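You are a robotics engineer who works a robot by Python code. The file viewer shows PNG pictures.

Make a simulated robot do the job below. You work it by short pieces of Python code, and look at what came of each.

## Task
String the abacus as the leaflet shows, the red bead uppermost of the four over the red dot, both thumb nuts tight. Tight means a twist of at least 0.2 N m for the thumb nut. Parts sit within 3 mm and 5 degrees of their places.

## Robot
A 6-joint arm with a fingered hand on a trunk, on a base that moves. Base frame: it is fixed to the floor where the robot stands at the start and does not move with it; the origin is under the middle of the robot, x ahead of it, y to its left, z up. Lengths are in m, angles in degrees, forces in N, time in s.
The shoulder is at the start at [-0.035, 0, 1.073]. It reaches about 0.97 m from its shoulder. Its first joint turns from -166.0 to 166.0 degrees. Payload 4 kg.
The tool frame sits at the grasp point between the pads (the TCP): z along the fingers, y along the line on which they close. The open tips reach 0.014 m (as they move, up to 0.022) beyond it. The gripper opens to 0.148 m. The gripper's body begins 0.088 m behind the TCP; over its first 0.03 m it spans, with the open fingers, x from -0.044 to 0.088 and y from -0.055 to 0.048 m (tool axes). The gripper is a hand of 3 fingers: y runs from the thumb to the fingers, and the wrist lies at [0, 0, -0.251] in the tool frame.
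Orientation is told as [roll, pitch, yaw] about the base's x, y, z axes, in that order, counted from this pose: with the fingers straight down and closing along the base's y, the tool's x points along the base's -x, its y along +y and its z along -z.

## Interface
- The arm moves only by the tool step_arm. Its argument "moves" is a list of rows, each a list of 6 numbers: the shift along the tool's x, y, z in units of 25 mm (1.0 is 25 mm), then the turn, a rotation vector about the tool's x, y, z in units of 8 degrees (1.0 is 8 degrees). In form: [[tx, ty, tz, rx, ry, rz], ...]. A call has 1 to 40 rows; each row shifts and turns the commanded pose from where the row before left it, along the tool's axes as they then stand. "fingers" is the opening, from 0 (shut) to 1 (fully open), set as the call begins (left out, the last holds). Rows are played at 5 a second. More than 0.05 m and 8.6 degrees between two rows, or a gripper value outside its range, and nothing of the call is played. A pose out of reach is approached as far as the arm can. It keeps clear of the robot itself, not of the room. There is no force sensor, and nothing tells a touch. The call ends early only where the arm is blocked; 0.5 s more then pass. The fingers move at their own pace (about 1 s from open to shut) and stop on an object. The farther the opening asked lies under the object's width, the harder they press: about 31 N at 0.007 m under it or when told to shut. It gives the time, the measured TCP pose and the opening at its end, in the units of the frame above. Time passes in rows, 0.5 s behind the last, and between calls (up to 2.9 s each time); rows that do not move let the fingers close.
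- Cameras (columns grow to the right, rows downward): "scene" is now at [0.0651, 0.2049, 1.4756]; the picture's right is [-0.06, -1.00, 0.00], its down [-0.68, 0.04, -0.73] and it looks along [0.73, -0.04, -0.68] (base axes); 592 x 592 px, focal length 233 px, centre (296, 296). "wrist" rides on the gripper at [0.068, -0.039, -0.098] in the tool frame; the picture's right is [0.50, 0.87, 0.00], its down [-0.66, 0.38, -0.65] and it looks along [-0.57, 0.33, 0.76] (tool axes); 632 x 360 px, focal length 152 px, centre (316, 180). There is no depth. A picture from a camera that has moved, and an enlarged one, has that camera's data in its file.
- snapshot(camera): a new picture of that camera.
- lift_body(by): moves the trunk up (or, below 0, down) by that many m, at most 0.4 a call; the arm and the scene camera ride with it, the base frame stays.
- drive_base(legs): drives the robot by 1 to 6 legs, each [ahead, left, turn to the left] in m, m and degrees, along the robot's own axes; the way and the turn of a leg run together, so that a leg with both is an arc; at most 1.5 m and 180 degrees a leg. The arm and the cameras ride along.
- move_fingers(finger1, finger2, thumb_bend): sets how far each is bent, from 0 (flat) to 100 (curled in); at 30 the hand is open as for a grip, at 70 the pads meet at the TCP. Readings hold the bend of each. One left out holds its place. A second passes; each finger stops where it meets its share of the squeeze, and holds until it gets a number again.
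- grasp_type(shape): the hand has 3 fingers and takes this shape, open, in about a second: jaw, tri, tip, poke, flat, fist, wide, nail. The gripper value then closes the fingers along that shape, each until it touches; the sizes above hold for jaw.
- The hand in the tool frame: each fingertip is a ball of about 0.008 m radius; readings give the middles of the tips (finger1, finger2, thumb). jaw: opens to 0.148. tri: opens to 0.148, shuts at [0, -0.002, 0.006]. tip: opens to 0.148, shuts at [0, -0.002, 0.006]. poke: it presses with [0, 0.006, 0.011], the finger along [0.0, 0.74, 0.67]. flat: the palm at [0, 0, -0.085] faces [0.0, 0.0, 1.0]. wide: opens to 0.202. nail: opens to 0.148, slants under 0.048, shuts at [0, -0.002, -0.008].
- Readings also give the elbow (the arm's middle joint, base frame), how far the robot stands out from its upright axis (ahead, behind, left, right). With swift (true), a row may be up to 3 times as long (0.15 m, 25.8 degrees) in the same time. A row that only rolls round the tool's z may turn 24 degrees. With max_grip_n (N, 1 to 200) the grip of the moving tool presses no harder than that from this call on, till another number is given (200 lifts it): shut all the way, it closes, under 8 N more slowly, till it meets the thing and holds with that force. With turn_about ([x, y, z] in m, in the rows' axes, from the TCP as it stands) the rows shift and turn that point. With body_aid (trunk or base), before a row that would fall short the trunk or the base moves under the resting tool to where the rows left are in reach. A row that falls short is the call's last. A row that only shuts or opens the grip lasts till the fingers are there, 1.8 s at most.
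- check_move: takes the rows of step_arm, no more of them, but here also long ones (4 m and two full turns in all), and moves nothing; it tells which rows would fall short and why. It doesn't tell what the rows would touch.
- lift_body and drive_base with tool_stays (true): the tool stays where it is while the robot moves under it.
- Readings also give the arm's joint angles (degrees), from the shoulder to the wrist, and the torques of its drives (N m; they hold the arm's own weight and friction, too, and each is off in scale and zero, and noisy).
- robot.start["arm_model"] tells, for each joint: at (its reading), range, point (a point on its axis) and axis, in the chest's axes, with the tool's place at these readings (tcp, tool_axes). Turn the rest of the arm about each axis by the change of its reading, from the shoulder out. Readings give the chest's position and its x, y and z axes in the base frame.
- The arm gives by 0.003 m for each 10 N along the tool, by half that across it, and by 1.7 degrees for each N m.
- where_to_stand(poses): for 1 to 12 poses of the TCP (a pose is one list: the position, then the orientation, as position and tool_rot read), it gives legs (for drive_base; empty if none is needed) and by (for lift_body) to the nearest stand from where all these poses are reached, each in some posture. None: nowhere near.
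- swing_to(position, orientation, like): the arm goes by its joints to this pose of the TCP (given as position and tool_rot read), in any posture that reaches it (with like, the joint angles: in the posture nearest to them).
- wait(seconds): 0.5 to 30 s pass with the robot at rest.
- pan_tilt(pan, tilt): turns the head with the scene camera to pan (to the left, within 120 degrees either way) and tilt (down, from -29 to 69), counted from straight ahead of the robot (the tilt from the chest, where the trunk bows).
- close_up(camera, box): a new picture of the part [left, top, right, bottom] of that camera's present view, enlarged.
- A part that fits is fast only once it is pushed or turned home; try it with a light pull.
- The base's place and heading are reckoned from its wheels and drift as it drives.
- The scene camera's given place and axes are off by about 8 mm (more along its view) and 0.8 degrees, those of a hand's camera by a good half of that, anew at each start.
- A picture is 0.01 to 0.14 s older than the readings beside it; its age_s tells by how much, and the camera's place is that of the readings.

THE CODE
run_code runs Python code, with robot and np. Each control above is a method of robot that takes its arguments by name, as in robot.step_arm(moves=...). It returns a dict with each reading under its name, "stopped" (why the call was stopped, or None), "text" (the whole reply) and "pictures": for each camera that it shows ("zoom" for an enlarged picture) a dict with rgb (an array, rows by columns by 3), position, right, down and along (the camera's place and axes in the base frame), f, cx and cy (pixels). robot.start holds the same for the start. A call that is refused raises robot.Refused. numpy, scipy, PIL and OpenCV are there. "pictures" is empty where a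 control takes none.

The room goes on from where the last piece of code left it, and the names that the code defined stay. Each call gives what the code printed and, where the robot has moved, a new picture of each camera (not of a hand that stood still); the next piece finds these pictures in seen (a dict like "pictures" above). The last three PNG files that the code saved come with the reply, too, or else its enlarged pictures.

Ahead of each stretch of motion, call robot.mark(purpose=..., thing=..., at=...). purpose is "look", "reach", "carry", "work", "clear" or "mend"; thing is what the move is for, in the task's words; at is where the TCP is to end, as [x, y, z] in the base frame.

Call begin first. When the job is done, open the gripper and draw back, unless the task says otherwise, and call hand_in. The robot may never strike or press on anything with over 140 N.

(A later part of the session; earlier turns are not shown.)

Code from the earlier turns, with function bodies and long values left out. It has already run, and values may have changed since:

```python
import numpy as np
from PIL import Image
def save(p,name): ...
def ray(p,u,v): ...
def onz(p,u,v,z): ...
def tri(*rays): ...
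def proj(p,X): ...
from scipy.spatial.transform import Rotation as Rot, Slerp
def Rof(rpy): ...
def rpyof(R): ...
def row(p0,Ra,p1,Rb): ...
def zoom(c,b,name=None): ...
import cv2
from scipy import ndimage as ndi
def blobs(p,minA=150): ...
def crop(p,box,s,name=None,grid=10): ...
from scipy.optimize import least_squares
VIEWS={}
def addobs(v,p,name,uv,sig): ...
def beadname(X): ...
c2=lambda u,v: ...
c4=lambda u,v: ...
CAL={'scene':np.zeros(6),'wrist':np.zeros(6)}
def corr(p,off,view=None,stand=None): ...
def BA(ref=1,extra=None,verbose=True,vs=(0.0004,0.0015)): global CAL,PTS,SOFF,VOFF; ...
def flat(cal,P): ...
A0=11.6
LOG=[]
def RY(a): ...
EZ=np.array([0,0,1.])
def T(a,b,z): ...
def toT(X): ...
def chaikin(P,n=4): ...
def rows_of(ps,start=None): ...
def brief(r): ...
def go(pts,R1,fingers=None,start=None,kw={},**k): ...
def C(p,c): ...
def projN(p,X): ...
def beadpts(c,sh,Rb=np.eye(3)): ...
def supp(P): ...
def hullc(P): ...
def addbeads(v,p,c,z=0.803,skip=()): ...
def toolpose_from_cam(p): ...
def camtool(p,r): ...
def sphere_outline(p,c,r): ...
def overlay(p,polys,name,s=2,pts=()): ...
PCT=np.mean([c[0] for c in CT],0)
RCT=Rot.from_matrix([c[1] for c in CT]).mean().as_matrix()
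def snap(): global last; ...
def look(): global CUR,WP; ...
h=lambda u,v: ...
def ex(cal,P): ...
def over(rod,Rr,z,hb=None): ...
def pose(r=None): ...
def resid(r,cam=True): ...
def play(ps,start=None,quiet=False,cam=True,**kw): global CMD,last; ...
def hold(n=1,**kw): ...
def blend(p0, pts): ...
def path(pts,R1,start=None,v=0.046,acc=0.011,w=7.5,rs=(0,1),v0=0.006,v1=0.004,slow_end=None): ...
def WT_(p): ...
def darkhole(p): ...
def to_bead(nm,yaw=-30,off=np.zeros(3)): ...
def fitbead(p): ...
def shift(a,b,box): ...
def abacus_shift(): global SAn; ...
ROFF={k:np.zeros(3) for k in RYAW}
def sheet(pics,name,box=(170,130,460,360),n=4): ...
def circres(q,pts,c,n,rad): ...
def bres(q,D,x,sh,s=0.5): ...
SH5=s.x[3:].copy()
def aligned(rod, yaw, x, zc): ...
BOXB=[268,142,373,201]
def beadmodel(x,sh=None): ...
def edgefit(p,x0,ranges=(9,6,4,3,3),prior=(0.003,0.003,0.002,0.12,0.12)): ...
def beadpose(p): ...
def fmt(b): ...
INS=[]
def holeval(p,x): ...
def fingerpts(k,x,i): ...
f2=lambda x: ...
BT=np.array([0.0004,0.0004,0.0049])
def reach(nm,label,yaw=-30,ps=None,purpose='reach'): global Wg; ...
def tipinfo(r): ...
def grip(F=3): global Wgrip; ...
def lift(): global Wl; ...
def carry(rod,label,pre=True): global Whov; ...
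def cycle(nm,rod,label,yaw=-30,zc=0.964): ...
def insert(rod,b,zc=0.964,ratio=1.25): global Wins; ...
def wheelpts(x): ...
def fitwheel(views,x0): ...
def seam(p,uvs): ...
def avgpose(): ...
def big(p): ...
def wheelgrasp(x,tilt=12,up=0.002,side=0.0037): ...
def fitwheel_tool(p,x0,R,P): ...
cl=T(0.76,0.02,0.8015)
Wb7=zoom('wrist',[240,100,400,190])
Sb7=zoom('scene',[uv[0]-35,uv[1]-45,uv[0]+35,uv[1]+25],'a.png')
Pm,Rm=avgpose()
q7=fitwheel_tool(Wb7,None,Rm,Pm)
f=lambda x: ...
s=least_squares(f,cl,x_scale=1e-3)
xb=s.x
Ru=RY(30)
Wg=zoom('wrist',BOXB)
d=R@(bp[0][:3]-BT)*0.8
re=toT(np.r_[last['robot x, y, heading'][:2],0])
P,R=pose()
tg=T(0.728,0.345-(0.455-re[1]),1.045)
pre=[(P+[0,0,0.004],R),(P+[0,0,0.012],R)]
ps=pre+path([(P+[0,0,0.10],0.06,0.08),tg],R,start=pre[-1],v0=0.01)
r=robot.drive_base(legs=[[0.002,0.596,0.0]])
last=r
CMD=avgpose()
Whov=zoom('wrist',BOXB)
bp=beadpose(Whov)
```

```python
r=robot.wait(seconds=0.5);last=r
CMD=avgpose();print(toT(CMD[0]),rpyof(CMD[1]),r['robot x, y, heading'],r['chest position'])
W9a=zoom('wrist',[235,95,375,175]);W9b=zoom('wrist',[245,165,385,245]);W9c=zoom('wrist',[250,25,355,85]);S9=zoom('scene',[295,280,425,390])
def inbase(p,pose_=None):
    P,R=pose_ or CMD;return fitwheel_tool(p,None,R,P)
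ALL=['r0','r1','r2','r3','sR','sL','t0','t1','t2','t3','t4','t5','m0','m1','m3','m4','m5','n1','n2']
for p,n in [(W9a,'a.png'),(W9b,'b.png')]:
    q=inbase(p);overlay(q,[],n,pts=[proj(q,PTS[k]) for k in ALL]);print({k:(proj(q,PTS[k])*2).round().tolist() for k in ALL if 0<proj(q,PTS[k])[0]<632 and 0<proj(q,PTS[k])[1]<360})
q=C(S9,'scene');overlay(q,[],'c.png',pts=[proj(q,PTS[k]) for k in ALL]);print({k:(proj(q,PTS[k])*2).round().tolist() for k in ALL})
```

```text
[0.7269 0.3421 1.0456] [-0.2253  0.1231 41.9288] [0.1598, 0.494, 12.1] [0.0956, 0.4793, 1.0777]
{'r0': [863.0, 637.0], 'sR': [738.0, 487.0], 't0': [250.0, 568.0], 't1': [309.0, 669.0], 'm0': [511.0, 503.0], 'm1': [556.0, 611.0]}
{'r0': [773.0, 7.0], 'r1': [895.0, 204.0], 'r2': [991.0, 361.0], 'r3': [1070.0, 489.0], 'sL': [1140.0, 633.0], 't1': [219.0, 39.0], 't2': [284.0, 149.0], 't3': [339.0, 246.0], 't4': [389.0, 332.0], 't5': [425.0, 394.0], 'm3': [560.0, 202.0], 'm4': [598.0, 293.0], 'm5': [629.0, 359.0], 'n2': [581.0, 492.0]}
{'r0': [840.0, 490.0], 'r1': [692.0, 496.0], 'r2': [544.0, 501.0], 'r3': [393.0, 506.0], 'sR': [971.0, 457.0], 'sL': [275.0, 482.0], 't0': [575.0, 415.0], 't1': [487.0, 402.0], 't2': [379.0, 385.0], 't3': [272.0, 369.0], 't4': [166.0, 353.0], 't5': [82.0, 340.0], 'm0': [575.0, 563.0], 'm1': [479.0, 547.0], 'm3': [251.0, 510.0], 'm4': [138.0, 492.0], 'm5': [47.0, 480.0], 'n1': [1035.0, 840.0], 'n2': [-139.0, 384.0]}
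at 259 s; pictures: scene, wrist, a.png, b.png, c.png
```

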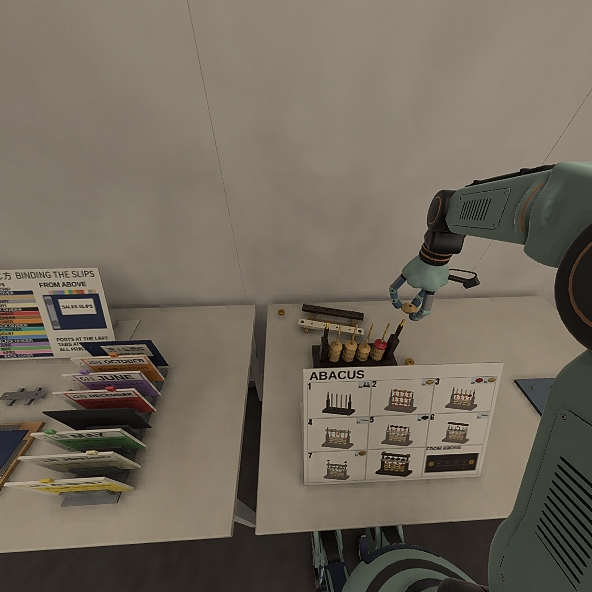

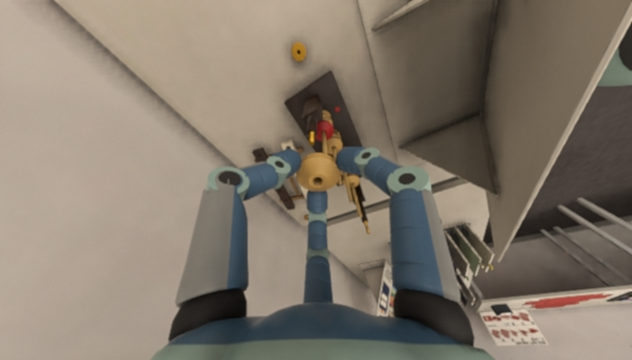

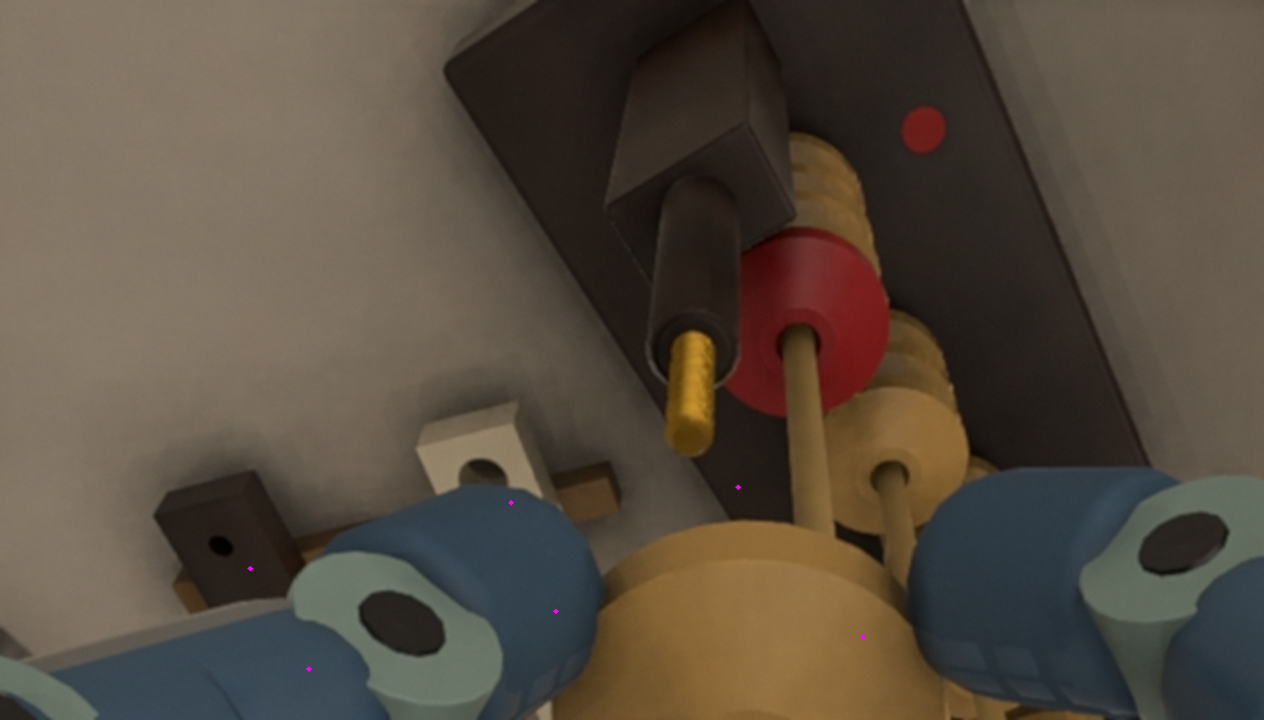

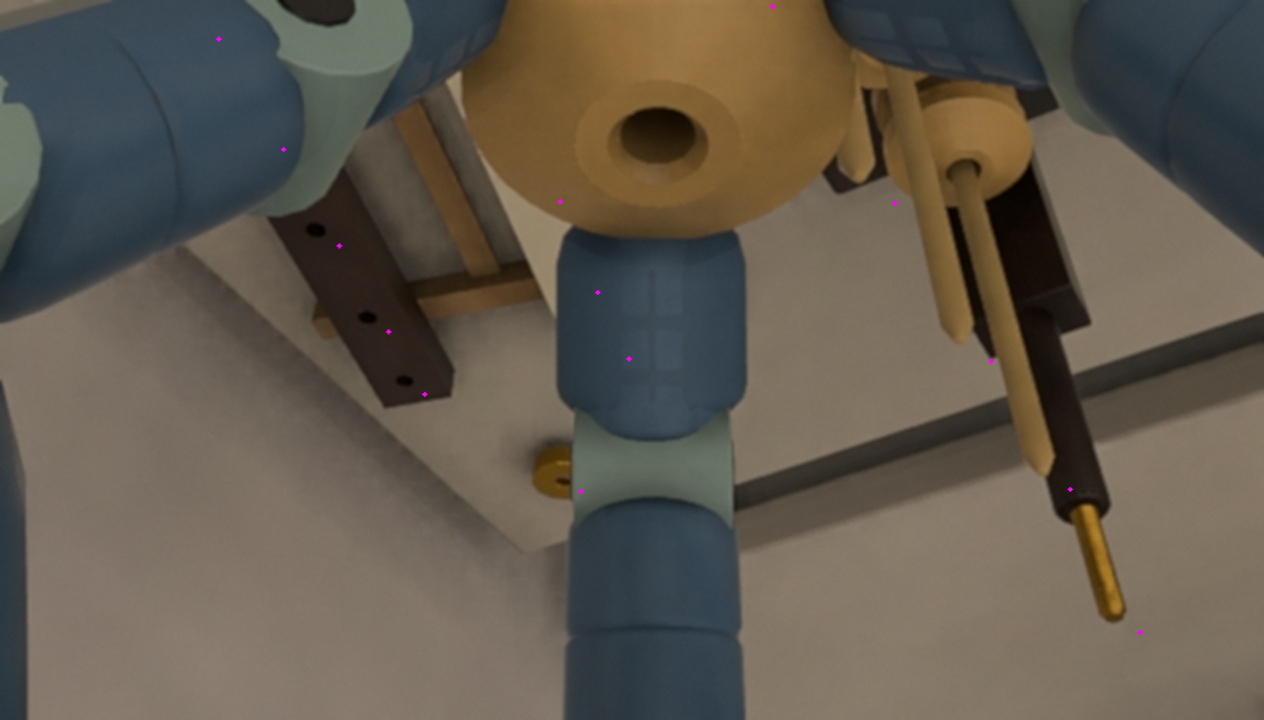

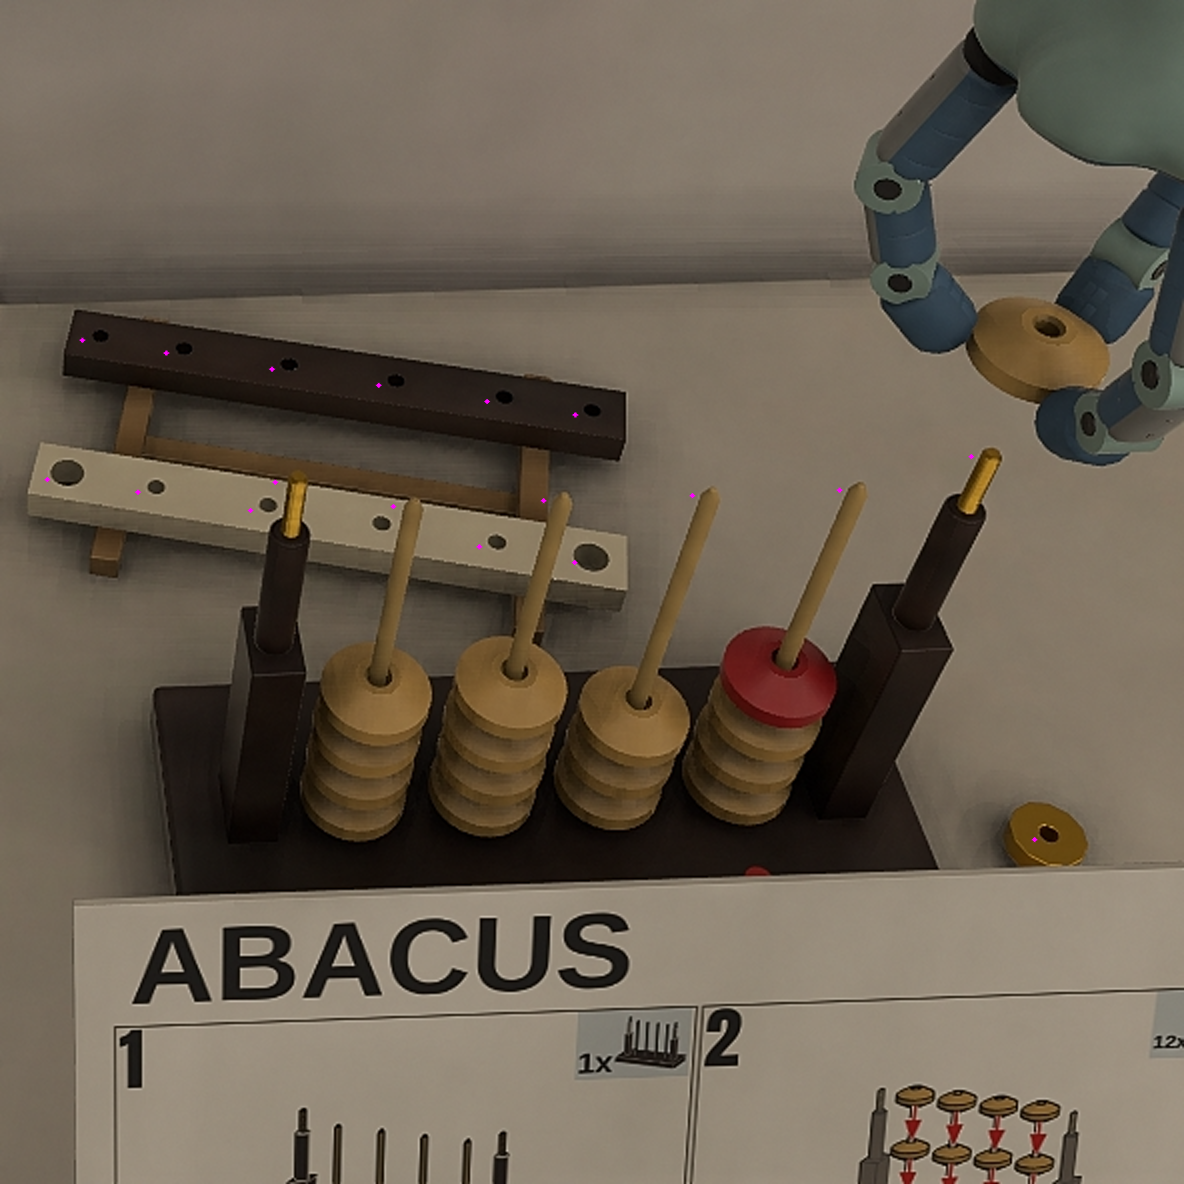

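```python
VIEWS.update({'W9':('wrist',3),'S9':('scene',3),'W6':('wrist',1)})
def nominal(p,pose_):
    P,R=pose_;q=dict(p);Rc=R@RCT;q.update(position=P+R@PCT,right=Rc[:,0],down=Rc[:,1],along=Rc[:,2]);return q
for nm,uv in dict(sR=(688,436),t0=(221,545),pR=(694,352)).items(): addobs('W9',nominal(W9a,CMD),nm,h(*uv),1.0)
for nm,uv in dict(r1=(858,177),r2=(958,339),r3=(1043,472),sL=(1113,613),t3=(316,230),t4=(367,317),t5=(404,381),h9=(659,144)).items(): addobs('W9',nominal(W9b,CMD),nm,h(*uv),1.0)
for nm,uv in dict(t5=(100,336),t4=(184,348.5),t3=(289,364.5),t2=(396,380.5),t1=(504,397),t0=(592,410),m5=(67,472),m4=(156,487),m3=(268,505),m1=(497,541.5),m0=(591,557),sL=(298,477),r3=(414,500),r2=(565,494),r1=(711,489),r0=(860,484),sR=(991,454),n1=(1049,834),h9=(1049,326),pR=(966,510)).items(): addobs('S9',S9,nm,h(*uv),0.7)
P9,R9=CMD
hb9=beadpose(zoom('wrist',BOXB))[0];print(hb9)
def ex(cal,P): return flat(cal,P)
OLDPTS=dict(PTS);OLDCAL=dict(CAL)
def ex(cal,P): return flat(cal,P)+[(cal['wrist']-OLDCAL['wrist'])/0.0002]
BA(ref=3,extra=ex,vs=(0.0004,0.001),verbose=False)
print(CAL,OLDCAL,SOFF,VOFF['W9'],VOFF['S9'])
for k in ALL+['pR','b00','b12']: print(k,toT(PTS[k]),(toT(PTS[k])-toT(OLDPTS.get(k,PTS[k])))*1000)
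print('hole in tool',R9.T@(PTS['h9']-P9))
q=C(S9,'scene')
for nm,uv,k in [('shoulder L',(275,640),'sL'),('shoulder R',(914,617),'sR'),('round top L',(289,533),'sL'),('red top',(787,661),'r0'),('tan top',(517,672),'r2')]:
    print(nm,tri(ray(q,*h(*uv)),(PTS[k],EZ)))
q=inbase(W9a);print([toT(onz(q,*h(*uv),0.912)) for uv in [(607,207),(744,124),(795,217)]])
save(W9c,'a.png')
```

```text
[ 0.001   0.0007  0.0046 -0.0079 -0.0012]
{'scene': array([-0.0031, -0.0052,  0.0001, -0.0026,  0.008 , -0.0011]), 'wrist': array([-0.0008, -0.0023, -0.0012,  0.0083,  0.0012,  0.0003])} {'scene': array([-0.0034, -0.0046, -0.0003, -0.0017,  0.0079, -0.001 ]), 'wrist': array([-0.0008, -0.0023, -0.0012,  0.0083,  0.0012,  0.0004])} {0: array([-0.0005, -0.0067, -0.0066]), 1: array([ 0.0018, -0.0047, -0.0042])} [-0.0002  0.0002  0.0001  0.0007 -0.0003  0.0001] [ 0.0002 -0.0002  0.0003 -0.0008 -0.0002 -0.0003]
r0 [0.7302 0.3736 0.978 ] [ 2.4387 -8.3029  0.0798]
r1 [0.7304 0.4196 0.978 ] [ 2.7747 -8.1594 -0.0591]
r2 [0.7306 0.4653 0.9781] [ 2.8934 -8.34   -0.0076]
r3 [0.7307 0.5115 0.978 ] [ 2.9799 -8.2563  0.0242]
sR [0.7302 0.3365 0.991 ] [ 2.1491 -8.3577 -0.2135]
sL [0.7309 0.5487 0.9909] [ 3.0692 -8.3963 -0.2603]
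t0 [0.9144 0.3764 0.8076] [ 2.3106 -9.1254 -0.0582]
t1 [0.9237 0.4123 0.8078] [ 2.4129 -9.1367 -0.0508]
t2 [0.9351 0.4568 0.8079] [ 2.5867 -9.2151 -0.0503]
t3 [0.947  0.5013 0.8076] [ 2.7607 -9.2474 -0.0998]
t4 [0.9591 0.5458 0.8074] [ 2.8413 -9.3638 -0.0959]
t5 [0.9687 0.5817 0.8073] [ 2.9982 -9.3833 -0.1133]
m0 [0.8366 0.3966 0.8079] [ 2.5274 -8.6793 -0.0408]
m1 [0.8464 0.4325 0.8078] [ 2.5469 -8.8621  0.0002]
m3 [0.8693 0.5214 0.808 ] [ 2.9184 -8.9196 -0.0717]
m4 [0.8814 0.566  0.8076] [ 3.0338 -9.0307 -0.0818]
m5 [0.89   0.6023 0.808 ] [ 3.4079 -9.3719  0.1203]
n1 [0.7139 0.2567 0.7949] [ 2.1763 -7.8647 -0.1247]
n2 [0.9585 0.6791 0.7958] [ 3.6131 -9.2989 -0.1026]
pR [0.7299 0.3366 0.9651] [0. 0. 0.]
b00 [ 0.428  -0.0785  0.802 ] [ 0.6004 -6.8829  0.1656]
b12 [ 0.4875 -0.1988  0.802 ] [ 0.0657 -7.0606  0.1586]
hole in tool [ 0.0014  0.0007 -0.006 ]
shoulder L (array([0.6057, 0.6844, 0.9079]), [2.5128051945360388e-05, 2.5128051945239872e-05])
shoulder R (array([0.6476, 0.4763, 0.9081]), [0.00015891748545038108, 0.00015891748545035877])
round top L (array([0.6057, 0.6848, 0.9629]), [0.00034997437550211483, 0.0003499743755020157])
red top (array([0.6401, 0.5126, 0.886 ]), [0.0002468176293380379, 0.0002468176293381117])
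tan top (array([0.6221, 0.6025, 0.8852]), [0.0002330391540750645, 0.00023303915407531752])
[array([0.7426, 0.3267, 0.912 ]), array([0.7165, 0.3267, 0.912 ]), array([0.7162, 0.3436, 0.912 ])]
at 259 s; pictures: a.png
```

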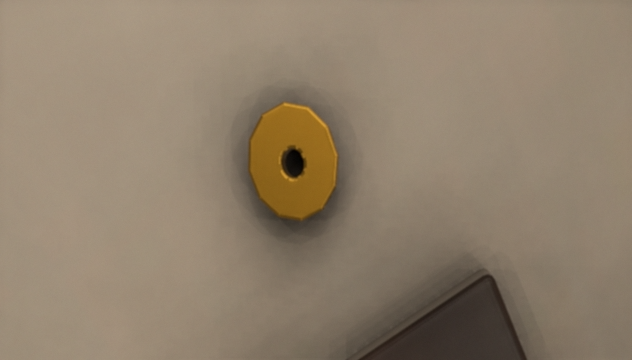

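```python
for k in ROFF: ROFF[k]=np.zeros(3)
PTS['b10']=(PTS['b00']+PTS['b20'])/2;PTS['b11']=PTS['b10']+PTS['b21']-PTS['b20'];PTS['b01']=PTS['b00']+(PTS['b03']-PTS['b00'])/3;PTS['b02']=PTS['b00']+2*(PTS['b03']-PTS['b00'])/3
Rr=RY(30);tg=over('r1',Rr,1.003,hb9[:3])
r=play(path([(np.r_[tg[:2],1.04],0.03,0.025),tg],Rr,v=0.03,slow_end=(0.01,0.012)))
Whov=zoom('wrist',BOXB);b=beadpose(Whov);print(fmt(b))
INS.clear();insert('r1',b)
sheet([Whov,Wins],'a.png',box=(110,30,470,340));zoom('scene',[295,280,425,390],'b.png')
```

```text
t 260.5 pos [0.6313, 0.5588, 1.003] T [0.7308 0.4204 1.003 ] rot [0.0, 0.0, 41.9] open 0.0335 bend [60.0, 61.0, 61.0] stop None
   res [[-0.99, 0.82, 0.0, -0.0, -0.0, 0.3], [-1.95, -0.17, -0.62, -0.0, -0.03, 0.4]]
[0.9 1.  5. ] mm tilt [-0.1  0.3] q 0.82
 in r1 open 0.0334 res [-0.39  0.74  0.95 -0.   -0.1   0.29] dtq [-1.    1.53  0.35 -0.11  0.08] moved [-0.1  0.   0.1] [-0.4 -0.1] q 0.86 hole 41->100
at 262 s; pictures: scene, wrist, a.png, b.png
```

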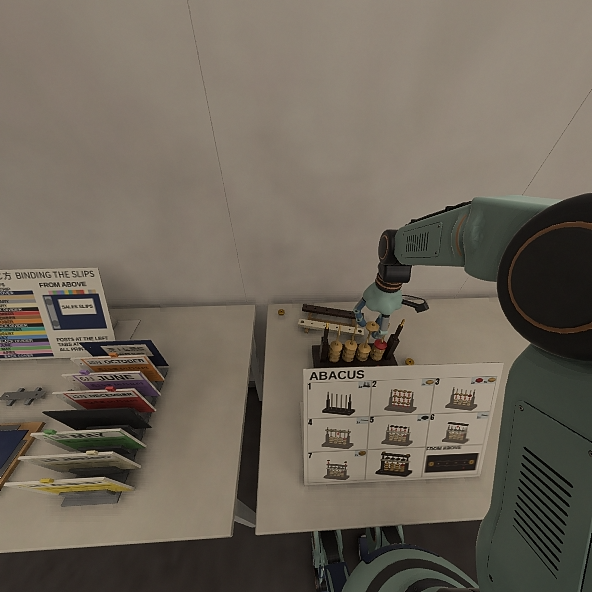

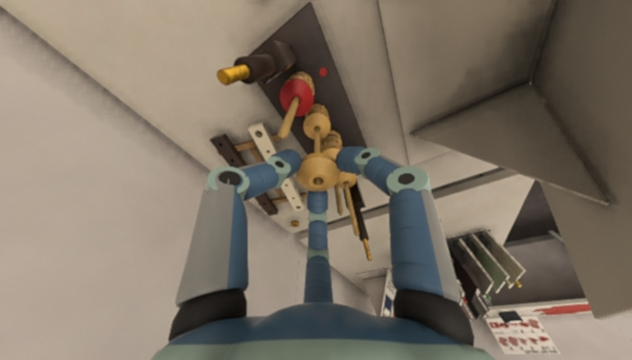

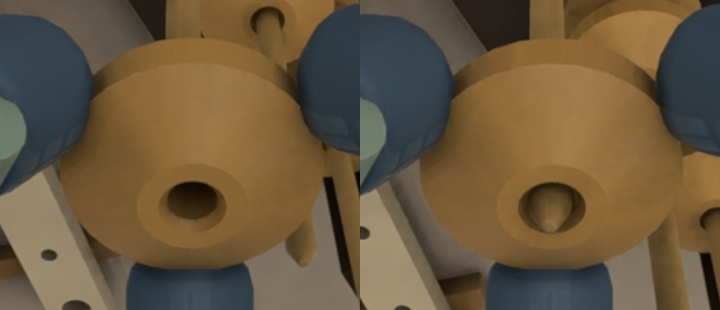

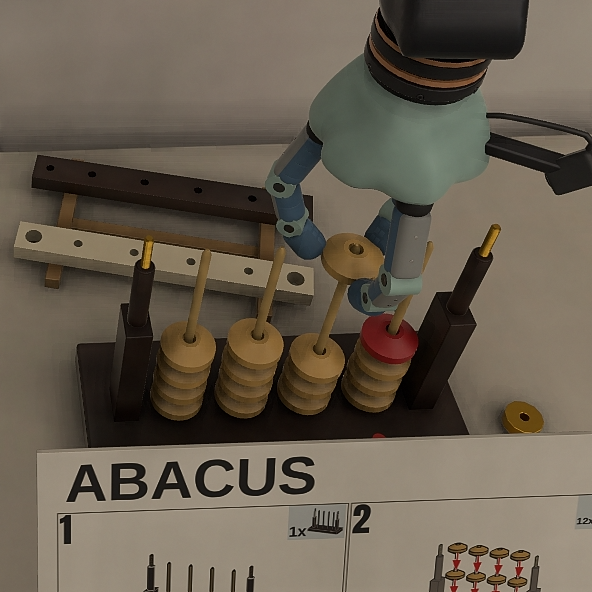

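```python
q=corr(S9,CAL['scene'],VOFF['S9'])
def barframe(a,b):
    c=(a+b)/2;u=(b-a);u[2]=0;u/=np.linalg.norm(u);return c,u,np.cross(u,EZ)
cm,um,wm=barframe(PTS['m0'].copy(),PTS['m5'].copy());ct,ut,wt=barframe(PTS['t0'].copy(),PTS['t5'].copy());ca,ua,wa=barframe(PTS['sR'].copy(),PTS['sL'].copy())
for c,u in [(cm,um),(ct,ut),(ca,ua)]: print(toT(c),np.degrees(np.arctan2(toT(u)[1],toT(u)[0])))
def loc(X,c,u,w): return np.round([(X-c)@u*1000,(X-c)@w*1000,X[2]*1000],1)
for uv in [(42,443),(627,535),(627,588),(28,492)]: print('beam',loc(onz(q,*h(*uv),0.8079),cm,um,wm))
for uv in [(75,310),(626,393),(625,437),(65,353)]: print('bar',loc(onz(q,*h(*uv),0.8077),ct,ut,wt))
print('beam bottom',tri(ray(q,*h(29,515)),(onz(q,*h(28,492),0.8079),EZ)),tri(ray(q,*h(621,609)),(onz(q,*h(627,588),0.8079),EZ)))
print('bar bottom',tri(ray(q,*h(64,375)),(onz(q,*h(65,353),0.8077),EZ)),tri(ray(q,*h(620,460)),(onz(q,*h(625,437),0.8077),EZ)))
for uv in [(147,436),(145,450),(519,495),(519,508),(92,558),(119,561),(522,450),(548,452)]: print('rack',loc(onz(q,*h(*uv),0.793),cm,um,wm))
print('top bar in beam frame',loc(ct,cm,um,wm))
for uv in [(155,688),(720,662)]: print('base back',toT(onz(q,*h(*uv),0.805)))
print(last['chest position'],toT(last['chest position']))
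Sr=zoom('scene',[295,295,375,350],'a.png');Wr=zoom('wrist',[200,110,320,240],'b.png')
```

```text
[0.8633 0.4994 0.808 ] 75.46255363480347
[0.9415 0.4791 0.8075] 75.18582208002447
[0.7306 0.4426 0.991 ] 89.80951030515823
beam [119.2  14.1 807.9]
beam [-120.3   14.7  807.9]
beam [-120.1  -12.3  807.9]
beam [119.7 -13.1 807.9]
bar [119.8  12.7 807.7]
bar [-120.3   13.6  807.7]
bar [-119.9  -12.1  807.7]
bar [119.2 -14.2 807.7]
beam bottom (array([0.7383, 0.7828, 0.7932]), [0.00030391369364291985, 0.00030391369364312645]) (array([0.7267, 0.5433, 0.7945]), [0.0001889593813456646, 0.00018895938134568836])
bar bottom (array([0.8185, 0.7785, 0.7937]), [4.3658347223551006e-05, 4.365834722339184e-05]) (array([0.8071, 0.5392, 0.7934]), [0.00041474762450583754, 0.0004147476245054652])
rack [ 78.1  40.1 793. ]
rack [ 77.7  32.1 793. ]
rack [-79.2  40.  793. ]
rack [-79.4  32.9 793. ]
rack [ 89.8 -29.5 793. ]
rack [ 78.8 -28.7 793. ]
rack [-79.7  65.4 793. ]
rack [-90.6  66.6 793. ]
top bar in beam frame [ -0.   80.8 807.5]
base back [0.7853 0.5761 0.805 ]
base back [0.787  0.3587 0.805 ]
[0.0955, 0.4793, 1.0777] [0.1899 0.4503 1.0777]
at 262 s; pictures: a.png, b.png
```

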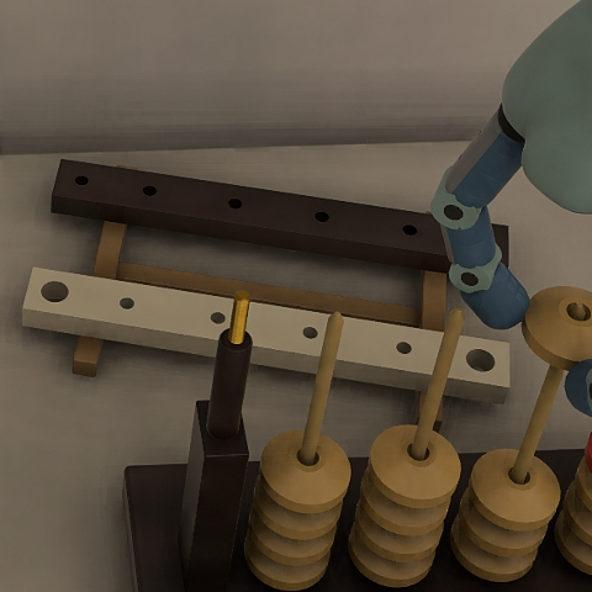

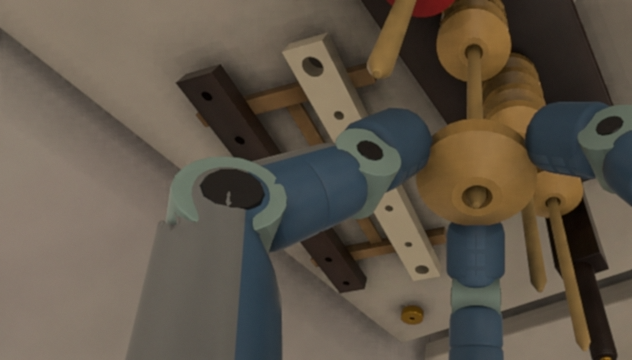

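```python
def azT(u): t=toT(u);return np.degrees(np.arctan2(t[1],t[0]))
Rm_=RY(azT(um)-180)
print(toT(Rm_[:,1]),toT(wm))
pm=cm+wm*0.0066-Rm_@np.array([0.0004,0.0004,0]);pm[2]=0.8048
P,R=pose()
ps=[CMD]+path([(np.r_[P[:2],1.025],0.025,0.03),(np.r_[pm[:2],1.02],0.06,0.07),pm],Rm_,rs=(0.10,0.70),w=8.2,slow_end=(0.02,0.01))
print(len(ps));print(np.array([np.r_[toT(p),rpyof(R)[2]-A0] for p,R in ps]).round(3));print(robot.check_move(moves=rows_of(ps))['text'])
robot.mark(purpose='reach',thing='beam (white bar)',at=[float(x) for x in pm])
r=play(ps,fingers=0.39);print(r['joint angles'],r['joint torques'],toT(r['elbow']),r['fingertips'])
Wm0=zoom('wrist',[170,20,470,300]);q=inbase(Wm0);overlay(q,[],'a.png',pts=[proj(q,PTS[k]) for k in ['m0','m1','m3','m4','m5','t0','t1','t2','t3','t4','t5']]);zoom('scene',[285,275,395,385],'b.png')
```

```text
[ 0.968 -0.251  0.   ] [ 0.968 -0.251  0.   ]
29
[[   0.732    0.419    0.969   30.   ]
 [   0.732    0.419    0.98    30.   ]
 [   0.732    0.419    0.994   30.   ]
 [   0.732    0.42     1.008   30.   ]
 [   0.739    0.423    1.019   22.42 ]
 [   0.75     0.43     1.024   14.458]
 [   0.763    0.437    1.024    6.496]
 [   0.775    0.444    1.023   -1.466]
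 [   0.787    0.451    1.023   -9.428]
 [   0.799    0.458    1.023  -17.39 ]
 [   0.811    0.465    1.022  -25.352]
 [   0.824    0.471    1.021  -33.314]
 [   0.835    0.478    1.019  -41.276]
 [   0.847    0.485    1.013  -49.238]
 [   0.856    0.49     1.003  -57.2  ]
 [   0.862    0.494    0.992  -65.162]
 [   0.866    0.496    0.979  -73.124]
 [   0.868    0.497    0.965  -81.086]
 [   0.869    0.497    0.951  -89.048]
 [   0.869    0.497    0.937  -97.01 ]
 [   0.869    0.497    0.923 -104.537]
 [   0.869    0.497    0.909 -104.537]
 [   0.869    0.497    0.895 -104.537]
 [   0.869    0.497    0.881 -104.537]
 [   0.869    0.497    0.858 -104.537]
 [   0.869    0.497    0.835 -104.537]
 [   0.869    0.497    0.823 -104.537]
 [   0.869    0.497    0.813 -104.537]
 [   0.869    0.497    0.805 -104.537]]
every row is in reach
fingertips at the last pose, as now bent (base frame): [[0.765, 0.684, 0.8], [0.762, 0.641, 0.8], [0.727, 0.664, 0.8]]
t 268.8 pos [0.7513, 0.6632, 0.8067] T [0.8693 0.4986 0.8067] rot [0.1, 0.2, -93.0] open 0.0571 bend [55.0, 54.0, 55.0] stop None
   res [[-0.12, 1.11, 1.9, 0.19, -0.11, -0.06], [-1.27, 2.13, 0.95, 0.06, -0.23, 0.05]]
[-3.6, 51.0, 0.0, 64.1, -0.6, 55.0, 19.0] [-0.31, -35.35, -0.16, -5.75, -0.02, -0.16, 0.06] [0.5629 0.4743 1.2204] [[0.0317, 0.0181, 0.0056], [-0.0319, 0.0184, 0.006], [-0.0004, -0.0368, 0.006]]
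at 269 s; pictures: scene, wrist, a.png, b.png
```

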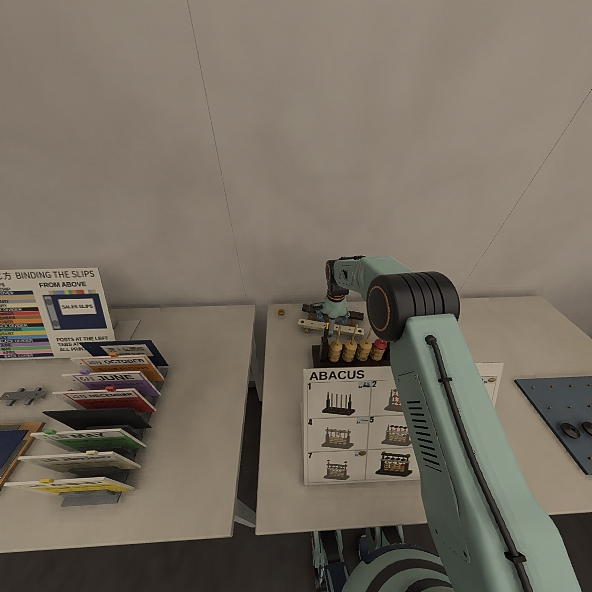

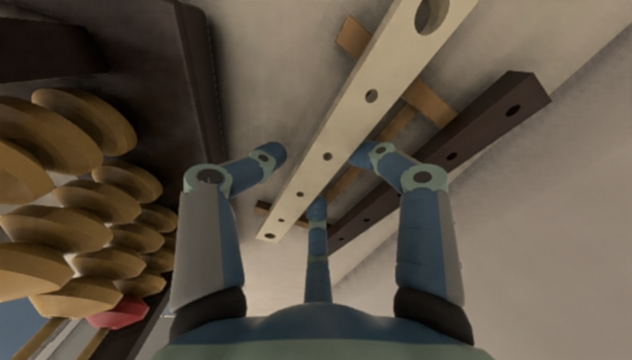

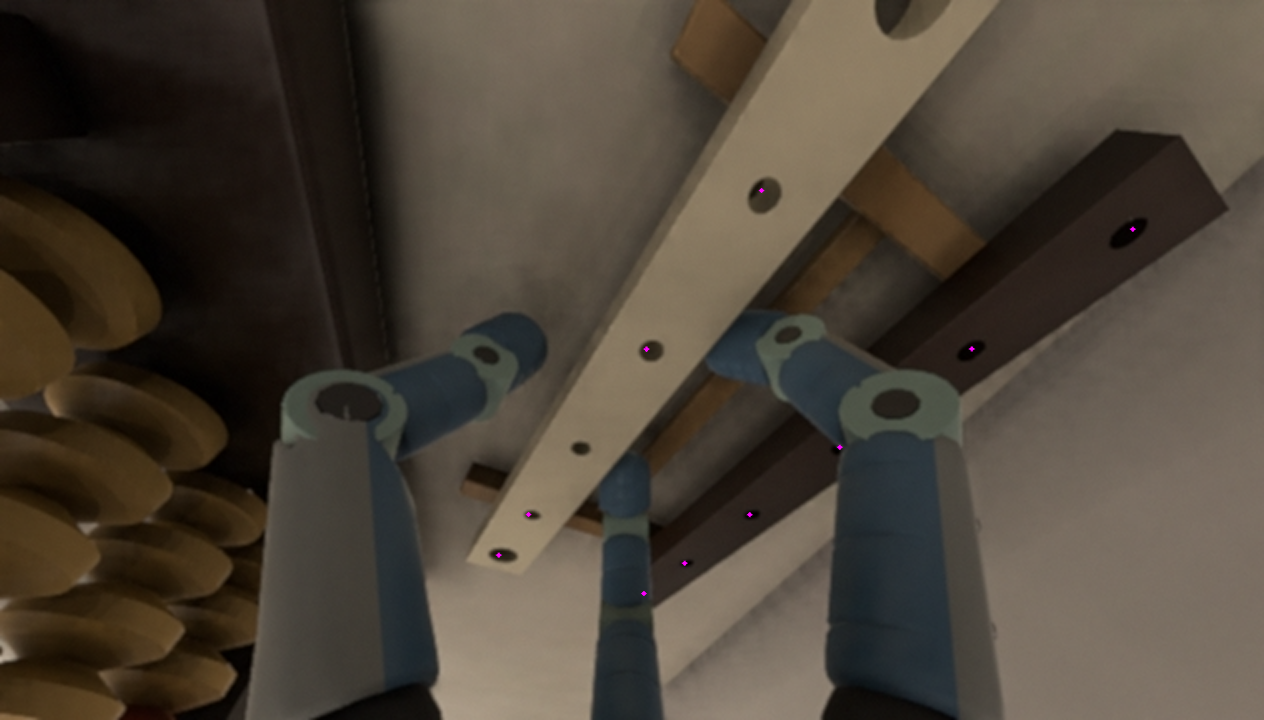

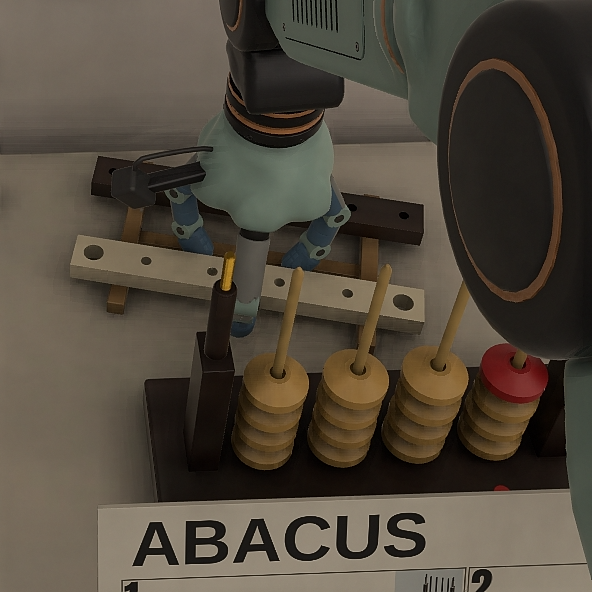

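```python
HX=np.array([-0.1062,-0.069,-0.023,0.023,0.069,0.1062])
def barR(x): return Rot.from_rotvec(x[3:6]).as_matrix()
def barmodel(x,rad,W=0.0131,Hh=0.014):
    # bar frame ~ tool frame: x along, y across, z down; origin at the middle of the top face
    t=np.radians(np.arange(0,360,15.));P=[];Tn=[];tag=[]
    for i,(hx,r_) in enumerate(zip(HX,rad)):
        P.append(np.c_[hx+r_*np.cos(t),r_*np.sin(t),0*t]);Tn.append(np.c_[-np.sin(t),np.cos(t),0*t]);tag+=[i]*len(t)
    xs=np.arange(-0.116,0.117,0.004)
    for j,(y,z) in enumerate([(W,0),(-W,0),(-W,Hh)]):
        P.append(np.c_[xs,0*xs+y,0*xs+z]);Tn.append(np.c_[0*xs+1,0*xs,0*xs]);tag+=[6+j]*len(xs)
    ys=np.arange(-0.01,0.0101,0.004)
    for xx in (-0.12,0.12): P.append(np.c_[0*ys+xx,ys,0*ys]);Tn.append(np.c_[0*ys,0*ys+1,0*ys]);tag+=[9]*len(ys)
    R=barR(x);return x[:3]+np.vstack(P)@R.T,np.vstack(Tn)@R.T,np.array(tag)
def genfit(tiles,model,x0,scale,ranges,gmin=0.05,prior=None):
    x=np.array(x0,float);ims=[cv2.GaussianBlur(np.log(np.asarray(q['rgb']).astype(np.float32)+8),(0,0),1.2) for q in tiles]
    for rg in ranges:
        X,Tn=model(x)[:2];M=[]
        for q,im in zip(tiles,ims):
            uv=projN(q,X);t=projN(q,X+Tn*1e-4)-uv;t/=np.linalg.norm(t,axis=1)[:,None];nn=np.c_[-t[:,1],t[:,0]]
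            ok=(uv[:,0]>rg+2)&(uv[:,0]<im.shape[1]-rg-2)&(uv[:,1]>rg+2)&(uv[:,1]<im.shape[0]-rg-2)&((X-q['position'])@q['along']>0.02)
            ks=np.arange(-rg-1,rg+1.01,0.25);S=uv[:,None]+nn[:,None]*ks[None,:,None]-0.5
            prof=np.stack([ndi.map_coordinates(im[...,c],[S[...,1],S[...,0]],order=1,mode='nearest') for c in range(3)],-1)
            lin=np.exp(prof);g=np.linalg.norm(lin[:,8:]-lin[:,:-8],axis=-1)/lin.mean((1,2))[:,None];kk=ks[4:-4];g=g*np.exp(-0.5*(kk/(rg*1.2))**2)
            blue=((prof[...,2]-prof[...,0])>0.12).any(1)
            i=g.argmax(1);w=np.clip(g.max(1)/gmin-0.3,0,1)*((i>0)&(i<len(kk)-1))*ok*~blue
            sel=np.nonzero(w>0)[0];M.append((q,sel,w[sel],nn[sel],(uv+nn*kk[i][:,None])[sel]))
        def f(y):
            Y=model(y)[0];out=[w*((projN(q,Y[sel])-tg)*nn).sum(1) for q,sel,w,nn,tg in M]
            return np.concatenate(out+([(y-x0)/prior] if prior is not None else []))
        s=least_squares(f,x,x_scale=scale,loss='cauchy',f_scale=max(0.6,rg/6));x=s.x
    return x,float(np.mean(np.abs(s.fun)<0.8)),len(s.fun)
TILES=[[375,0,505,74],[305,70,445,150],[270,140,390,208],[235,190,340,250]]
def bartiles(): return [WT_(zoom('wrist',b)) for b in TILES]
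def showbar(tl,x,rad,name):
    ims=[]
    for q in tl:
        im=np.asarray(q['rgb']).astype(np.uint8).copy()
        if im.mean()<70: im=np.clip(im*1.6,0,255).astype(np.uint8)
        for P_ in projN(q,barmodel(x,rad)[0]):
            if abs(P_).max()<2000: cv2.circle(im,tuple(int(v) for v in np.round((P_-.5)*16)),12,(255,0,255),-1,cv2.LINE_AA,4)
        ims.append(im)
    Image.fromarray(np.vstack([np.hstack(ims[:2]),np.hstack(ims[2:4])])).save(name)
RADM=[0.007,0.0035,0.0035,0.0035,0.0035,0.007]
def fitbar(tl,x0,rad,ranges=(12,8,5,3,3)):
    x,qv,n=genfit(tl,lambda y:barmodel(y,rad),x0,[1e-3]*3+[.01]*3,ranges)
    print('bar',(x[:3]*1000).round(2),'deg',np.degrees(x[3:]).round(2),'q %.2f'%qv,n);return x
P,R=pose();x0=np.r_[R.T@(cm-P),0,0,0];print(x0)
tl=bartiles();xm=fitbar(tl,x0,RADM);showbar(tl,xm,RADM,'a.png')
xr,qv,n=genfit(tl,lambda y:barmodel(y,[y[6],y[7],y[7],y[7],y[7],y[6]],y[8],y[9]),np.r_[xm,0.007,0.0035,0.0131,0.014],[1e-3]*3+[.01]*3+[1e-3]*4,(6,4,3));print(xr*1000,qv)
```

```text
[ 0.0004 -0.0062 -0.0032  0.      0.      0.    ]
bar [ 0.18 -4.82 -2.88] deg [-0.07  0.07 -0.03] q 0.72 229
[-0.1994 -3.8001 -2.176   6.6712 -2.9934  0.6909  7.0227  3.7008 14.0049 13.4935] 0.9911504424778761
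at 269 s; pictures: a.png
```

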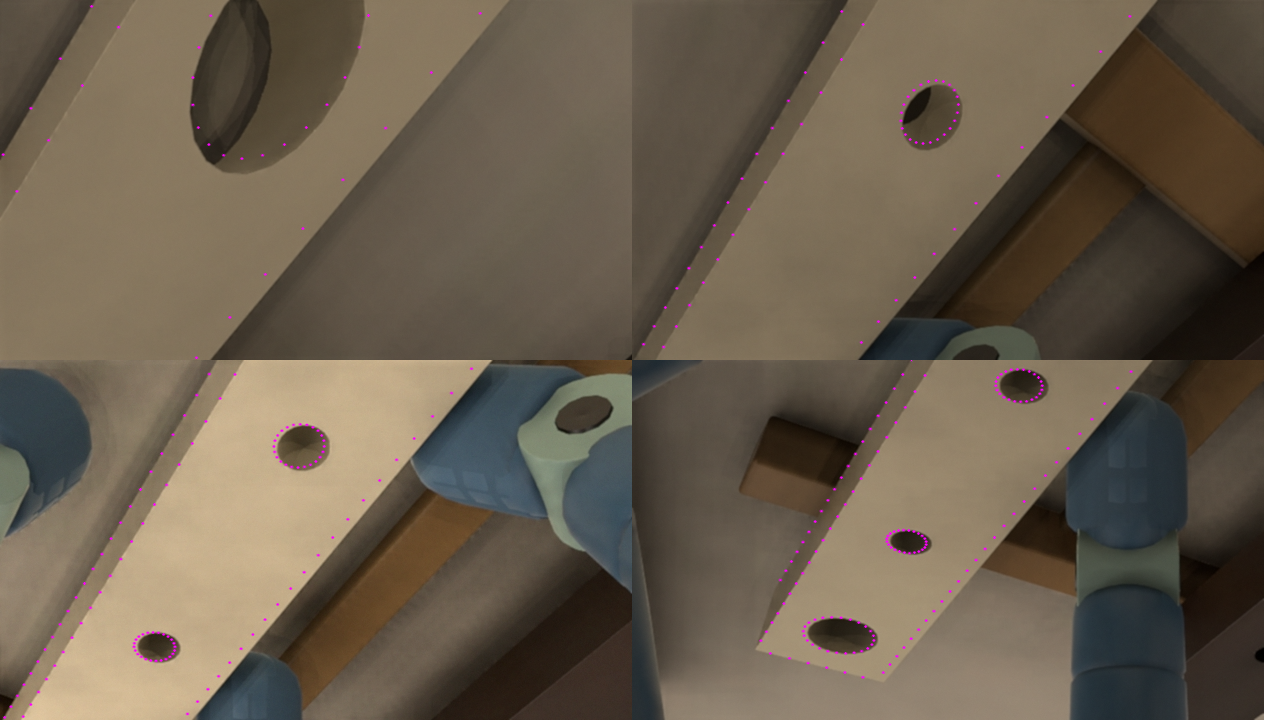

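```python
def barmodel2(x,rad): return barmodel(x,rad,0.0140,0.0137)
RADM=[0.007,0.0037,0.0037,0.0037,0.0037,0.007]
def fitbar(tl,x0,rad,ranges=(24,14,8,5,3,3)):
    x,qv,n=genfit(tl,lambda y:barmodel2(y,rad),x0,[1e-3]*3+[.01]*3,ranges)
    print('bar',(x[:3]*1000).round(2),'deg',np.degrees(x[3:]).round(2),'q %.2f'%qv,n);return x
def showbar(tl,x,rad,name):
    ims=[]
    for q in tl:
        im=np.asarray(q['rgb']).astype(np.uint8).copy()
        if im.mean()<70: im=np.clip(im*1.6,0,255).astype(np.uint8)
        for P_ in projN(q,barmodel2(x,rad)[0]):
            if abs(P_).max()<2000: cv2.circle(im,tuple(int(v) for v in np.round((P_-.5)*16)),12,(255,0,255),-1,cv2.LINE_AA,4)
        ims.append(im)
    Image.fromarray(np.vstack([np.hstack(ims[:2]),np.hstack(ims[2:4])])).save(name)
P,R=pose();dd=np.array([0,0.0025,0.0008])
r=play([(P+R@dd,R)],quiet=True,cam=False)
r=hold(1,fingers=0.0,max_grip_n=10);print(r['fingertips'],r['joint torques'])
tl=bartiles();xm=fitbar(tl,xr[:6]-np.r_[dd,0,0,0],RADM);showbar(tl,xm,RADM,'a.png')
```

```text
t 270.6 pos [0.7538, 0.6626, 0.8053] T [0.8716 0.4975 0.8053] rot [0.1, 0.2, -93.0] open 0.0361 bend [61.0, 60.0, 59.0] stop None
   res [[-0.11, 0.64, 1.3, 0.19, -0.11, -0.06], [-1.72, 0.83, -0.54, 0.25, -0.15, -0.05]]
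[[0.0199, 0.0123, 0.0074], [-0.0238, 0.0135, 0.0056], [0.0004, -0.0273, 0.0057]] [-0.3, -34.25, -0.1, -5.77, -0.02, -0.1, 0.07]
bar [-0.91 -7.16 -2.9 ] deg [ 0.23 -0.2  -0.37] q 0.99 324
at 271 s; pictures: scene, wrist, a.png
```

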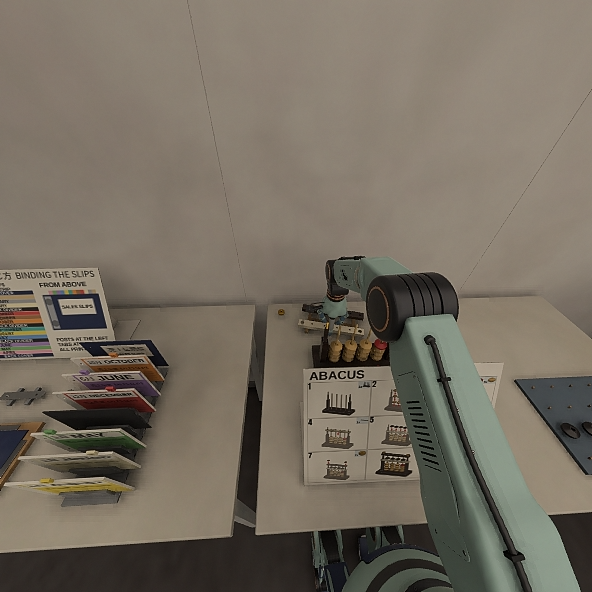

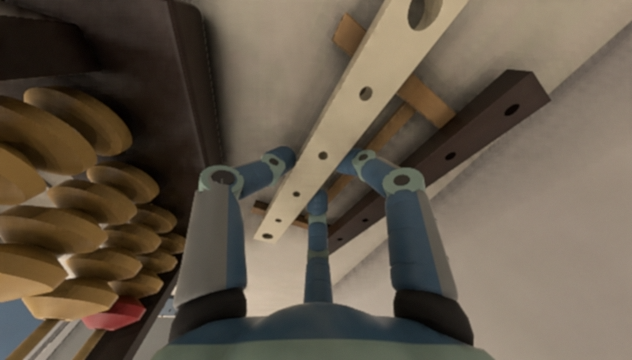

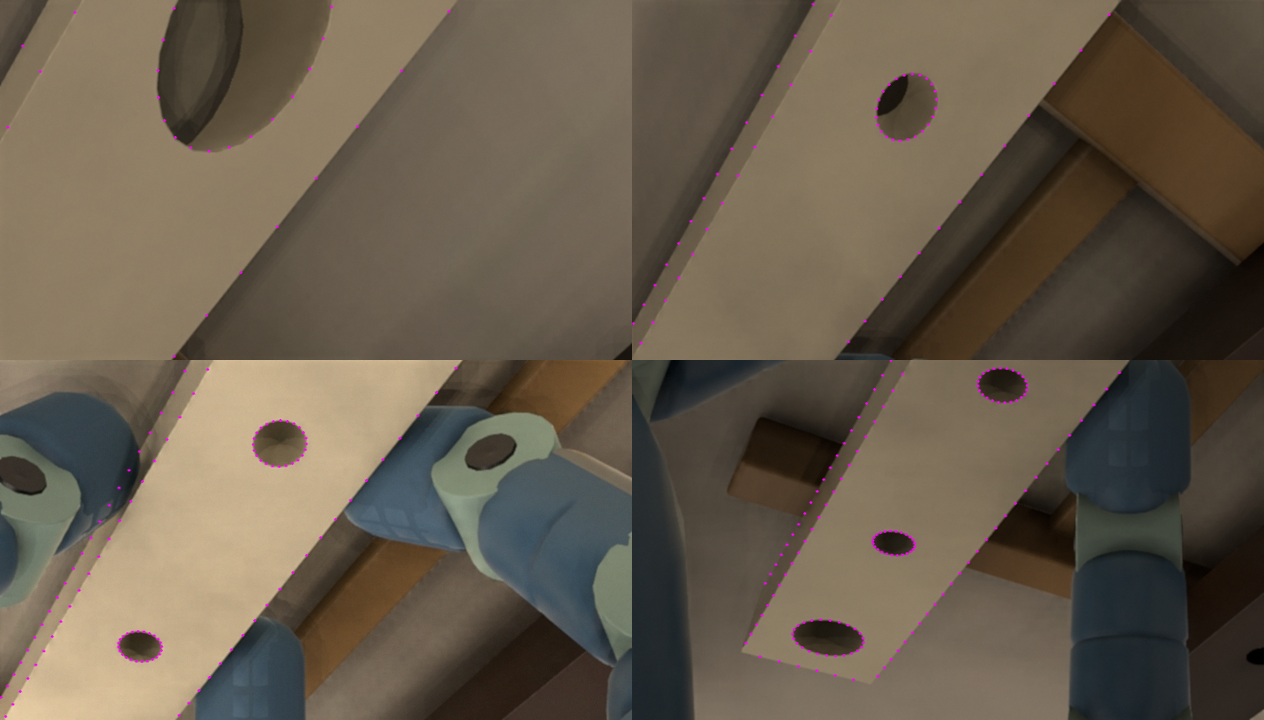

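```python
def baraligned(x,zbottom,shift=np.zeros(3),dyaw=0):
    # tool pose that puts the bar level over the abacus with its underside at zbottom
    Rb=RY(azT(ua)-180+dyaw);Rt=Rb@barR(x).T
    return np.r_[ca[:2],zbottom+0.0137]+shift-Rt@x[:3],Rt
robot.mark(purpose='carry',thing='beam (white bar) onto the rods',at=[float(v) for v in baraligned(xm,0.908)[0]])
P,R=pose();r=play([(P+[0,0,0.003],R),(P+[0,0,0.008],R),(P+[0,0,0.015],R)],quiet=True,cam=False)
tl=bartiles();xm1=fitbar(tl,xm,RADM);print(r['opening'],r['fingertips'])
assert np.abs(xm1-xm)[:3].max()<0.003 and np.degrees(np.abs(xm1-xm)[3:]).max()<3
pa,Ra=baraligned(xm1,1.003)
r=play(path([(np.r_[P[:2],1.035],0.06,0.05),(np.r_[pa[:2],1.033],0.04,0.012),pa],Ra,v=0.035,acc=0.008,rs=(0.3,0.9),slow_end=(0.01,0.01)))
tl=bartiles();xm2=fitbar(tl,xm1,RADM);print(r['opening'],r['fingertips']);showbar(tl,xm2,RADM,'a.png')
Wm2=zoom('wrist',[200,0,500,260]);q=inbase(Wm2);overlay(q,[],'b.png',pts=[proj(q,PTS[k]) for k in ALL]);Sm2=zoom('scene',[300,275,420,395]);q=C(Sm2,'scene');overlay(q,[],'c.png',pts=[proj(q,PTS[k]) for k in ALL[:6]]+[proj(q,CMD[0]+CMD[1]@(xm2[:3]+barR(xm2)@[hx,0,0])) for hx in HX])
```

```text
bar [-0.87 -7.61 -3.6 ] deg [-2.5   0.29 -0.14] q 0.99 322
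0.0326 [[0.0108, 0.0122, 0.0027], [-0.0118, 0.0122, 0.0025], [0.0001, -0.0276, 0.0063]]
t 274.9 pos [0.6339, 0.5838, 1.0148] T [0.7383 0.4444 1.0148] rot [-2.8, -0.2, -78.8] open 0.0316 bend [67.0, 67.0, 60.0] stop None
   res [[0.09, 1.05, 2.04, 0.04, 0.31, -0.08], [-0.63, -0.34, -0.26, 0.03, 0.22, -0.06]]
bar [-0.86 -7.61 -3.59] deg [-2.77  0.23 -0.26] q 0.90 319
0.0316 [[0.0117, 0.0116, 0.0031], [-0.0118, 0.0122, 0.0025], [0.0001, -0.0276, 0.0063]]
at 275 s; pictures: scene, wrist, a.png, b.png, c.png
```

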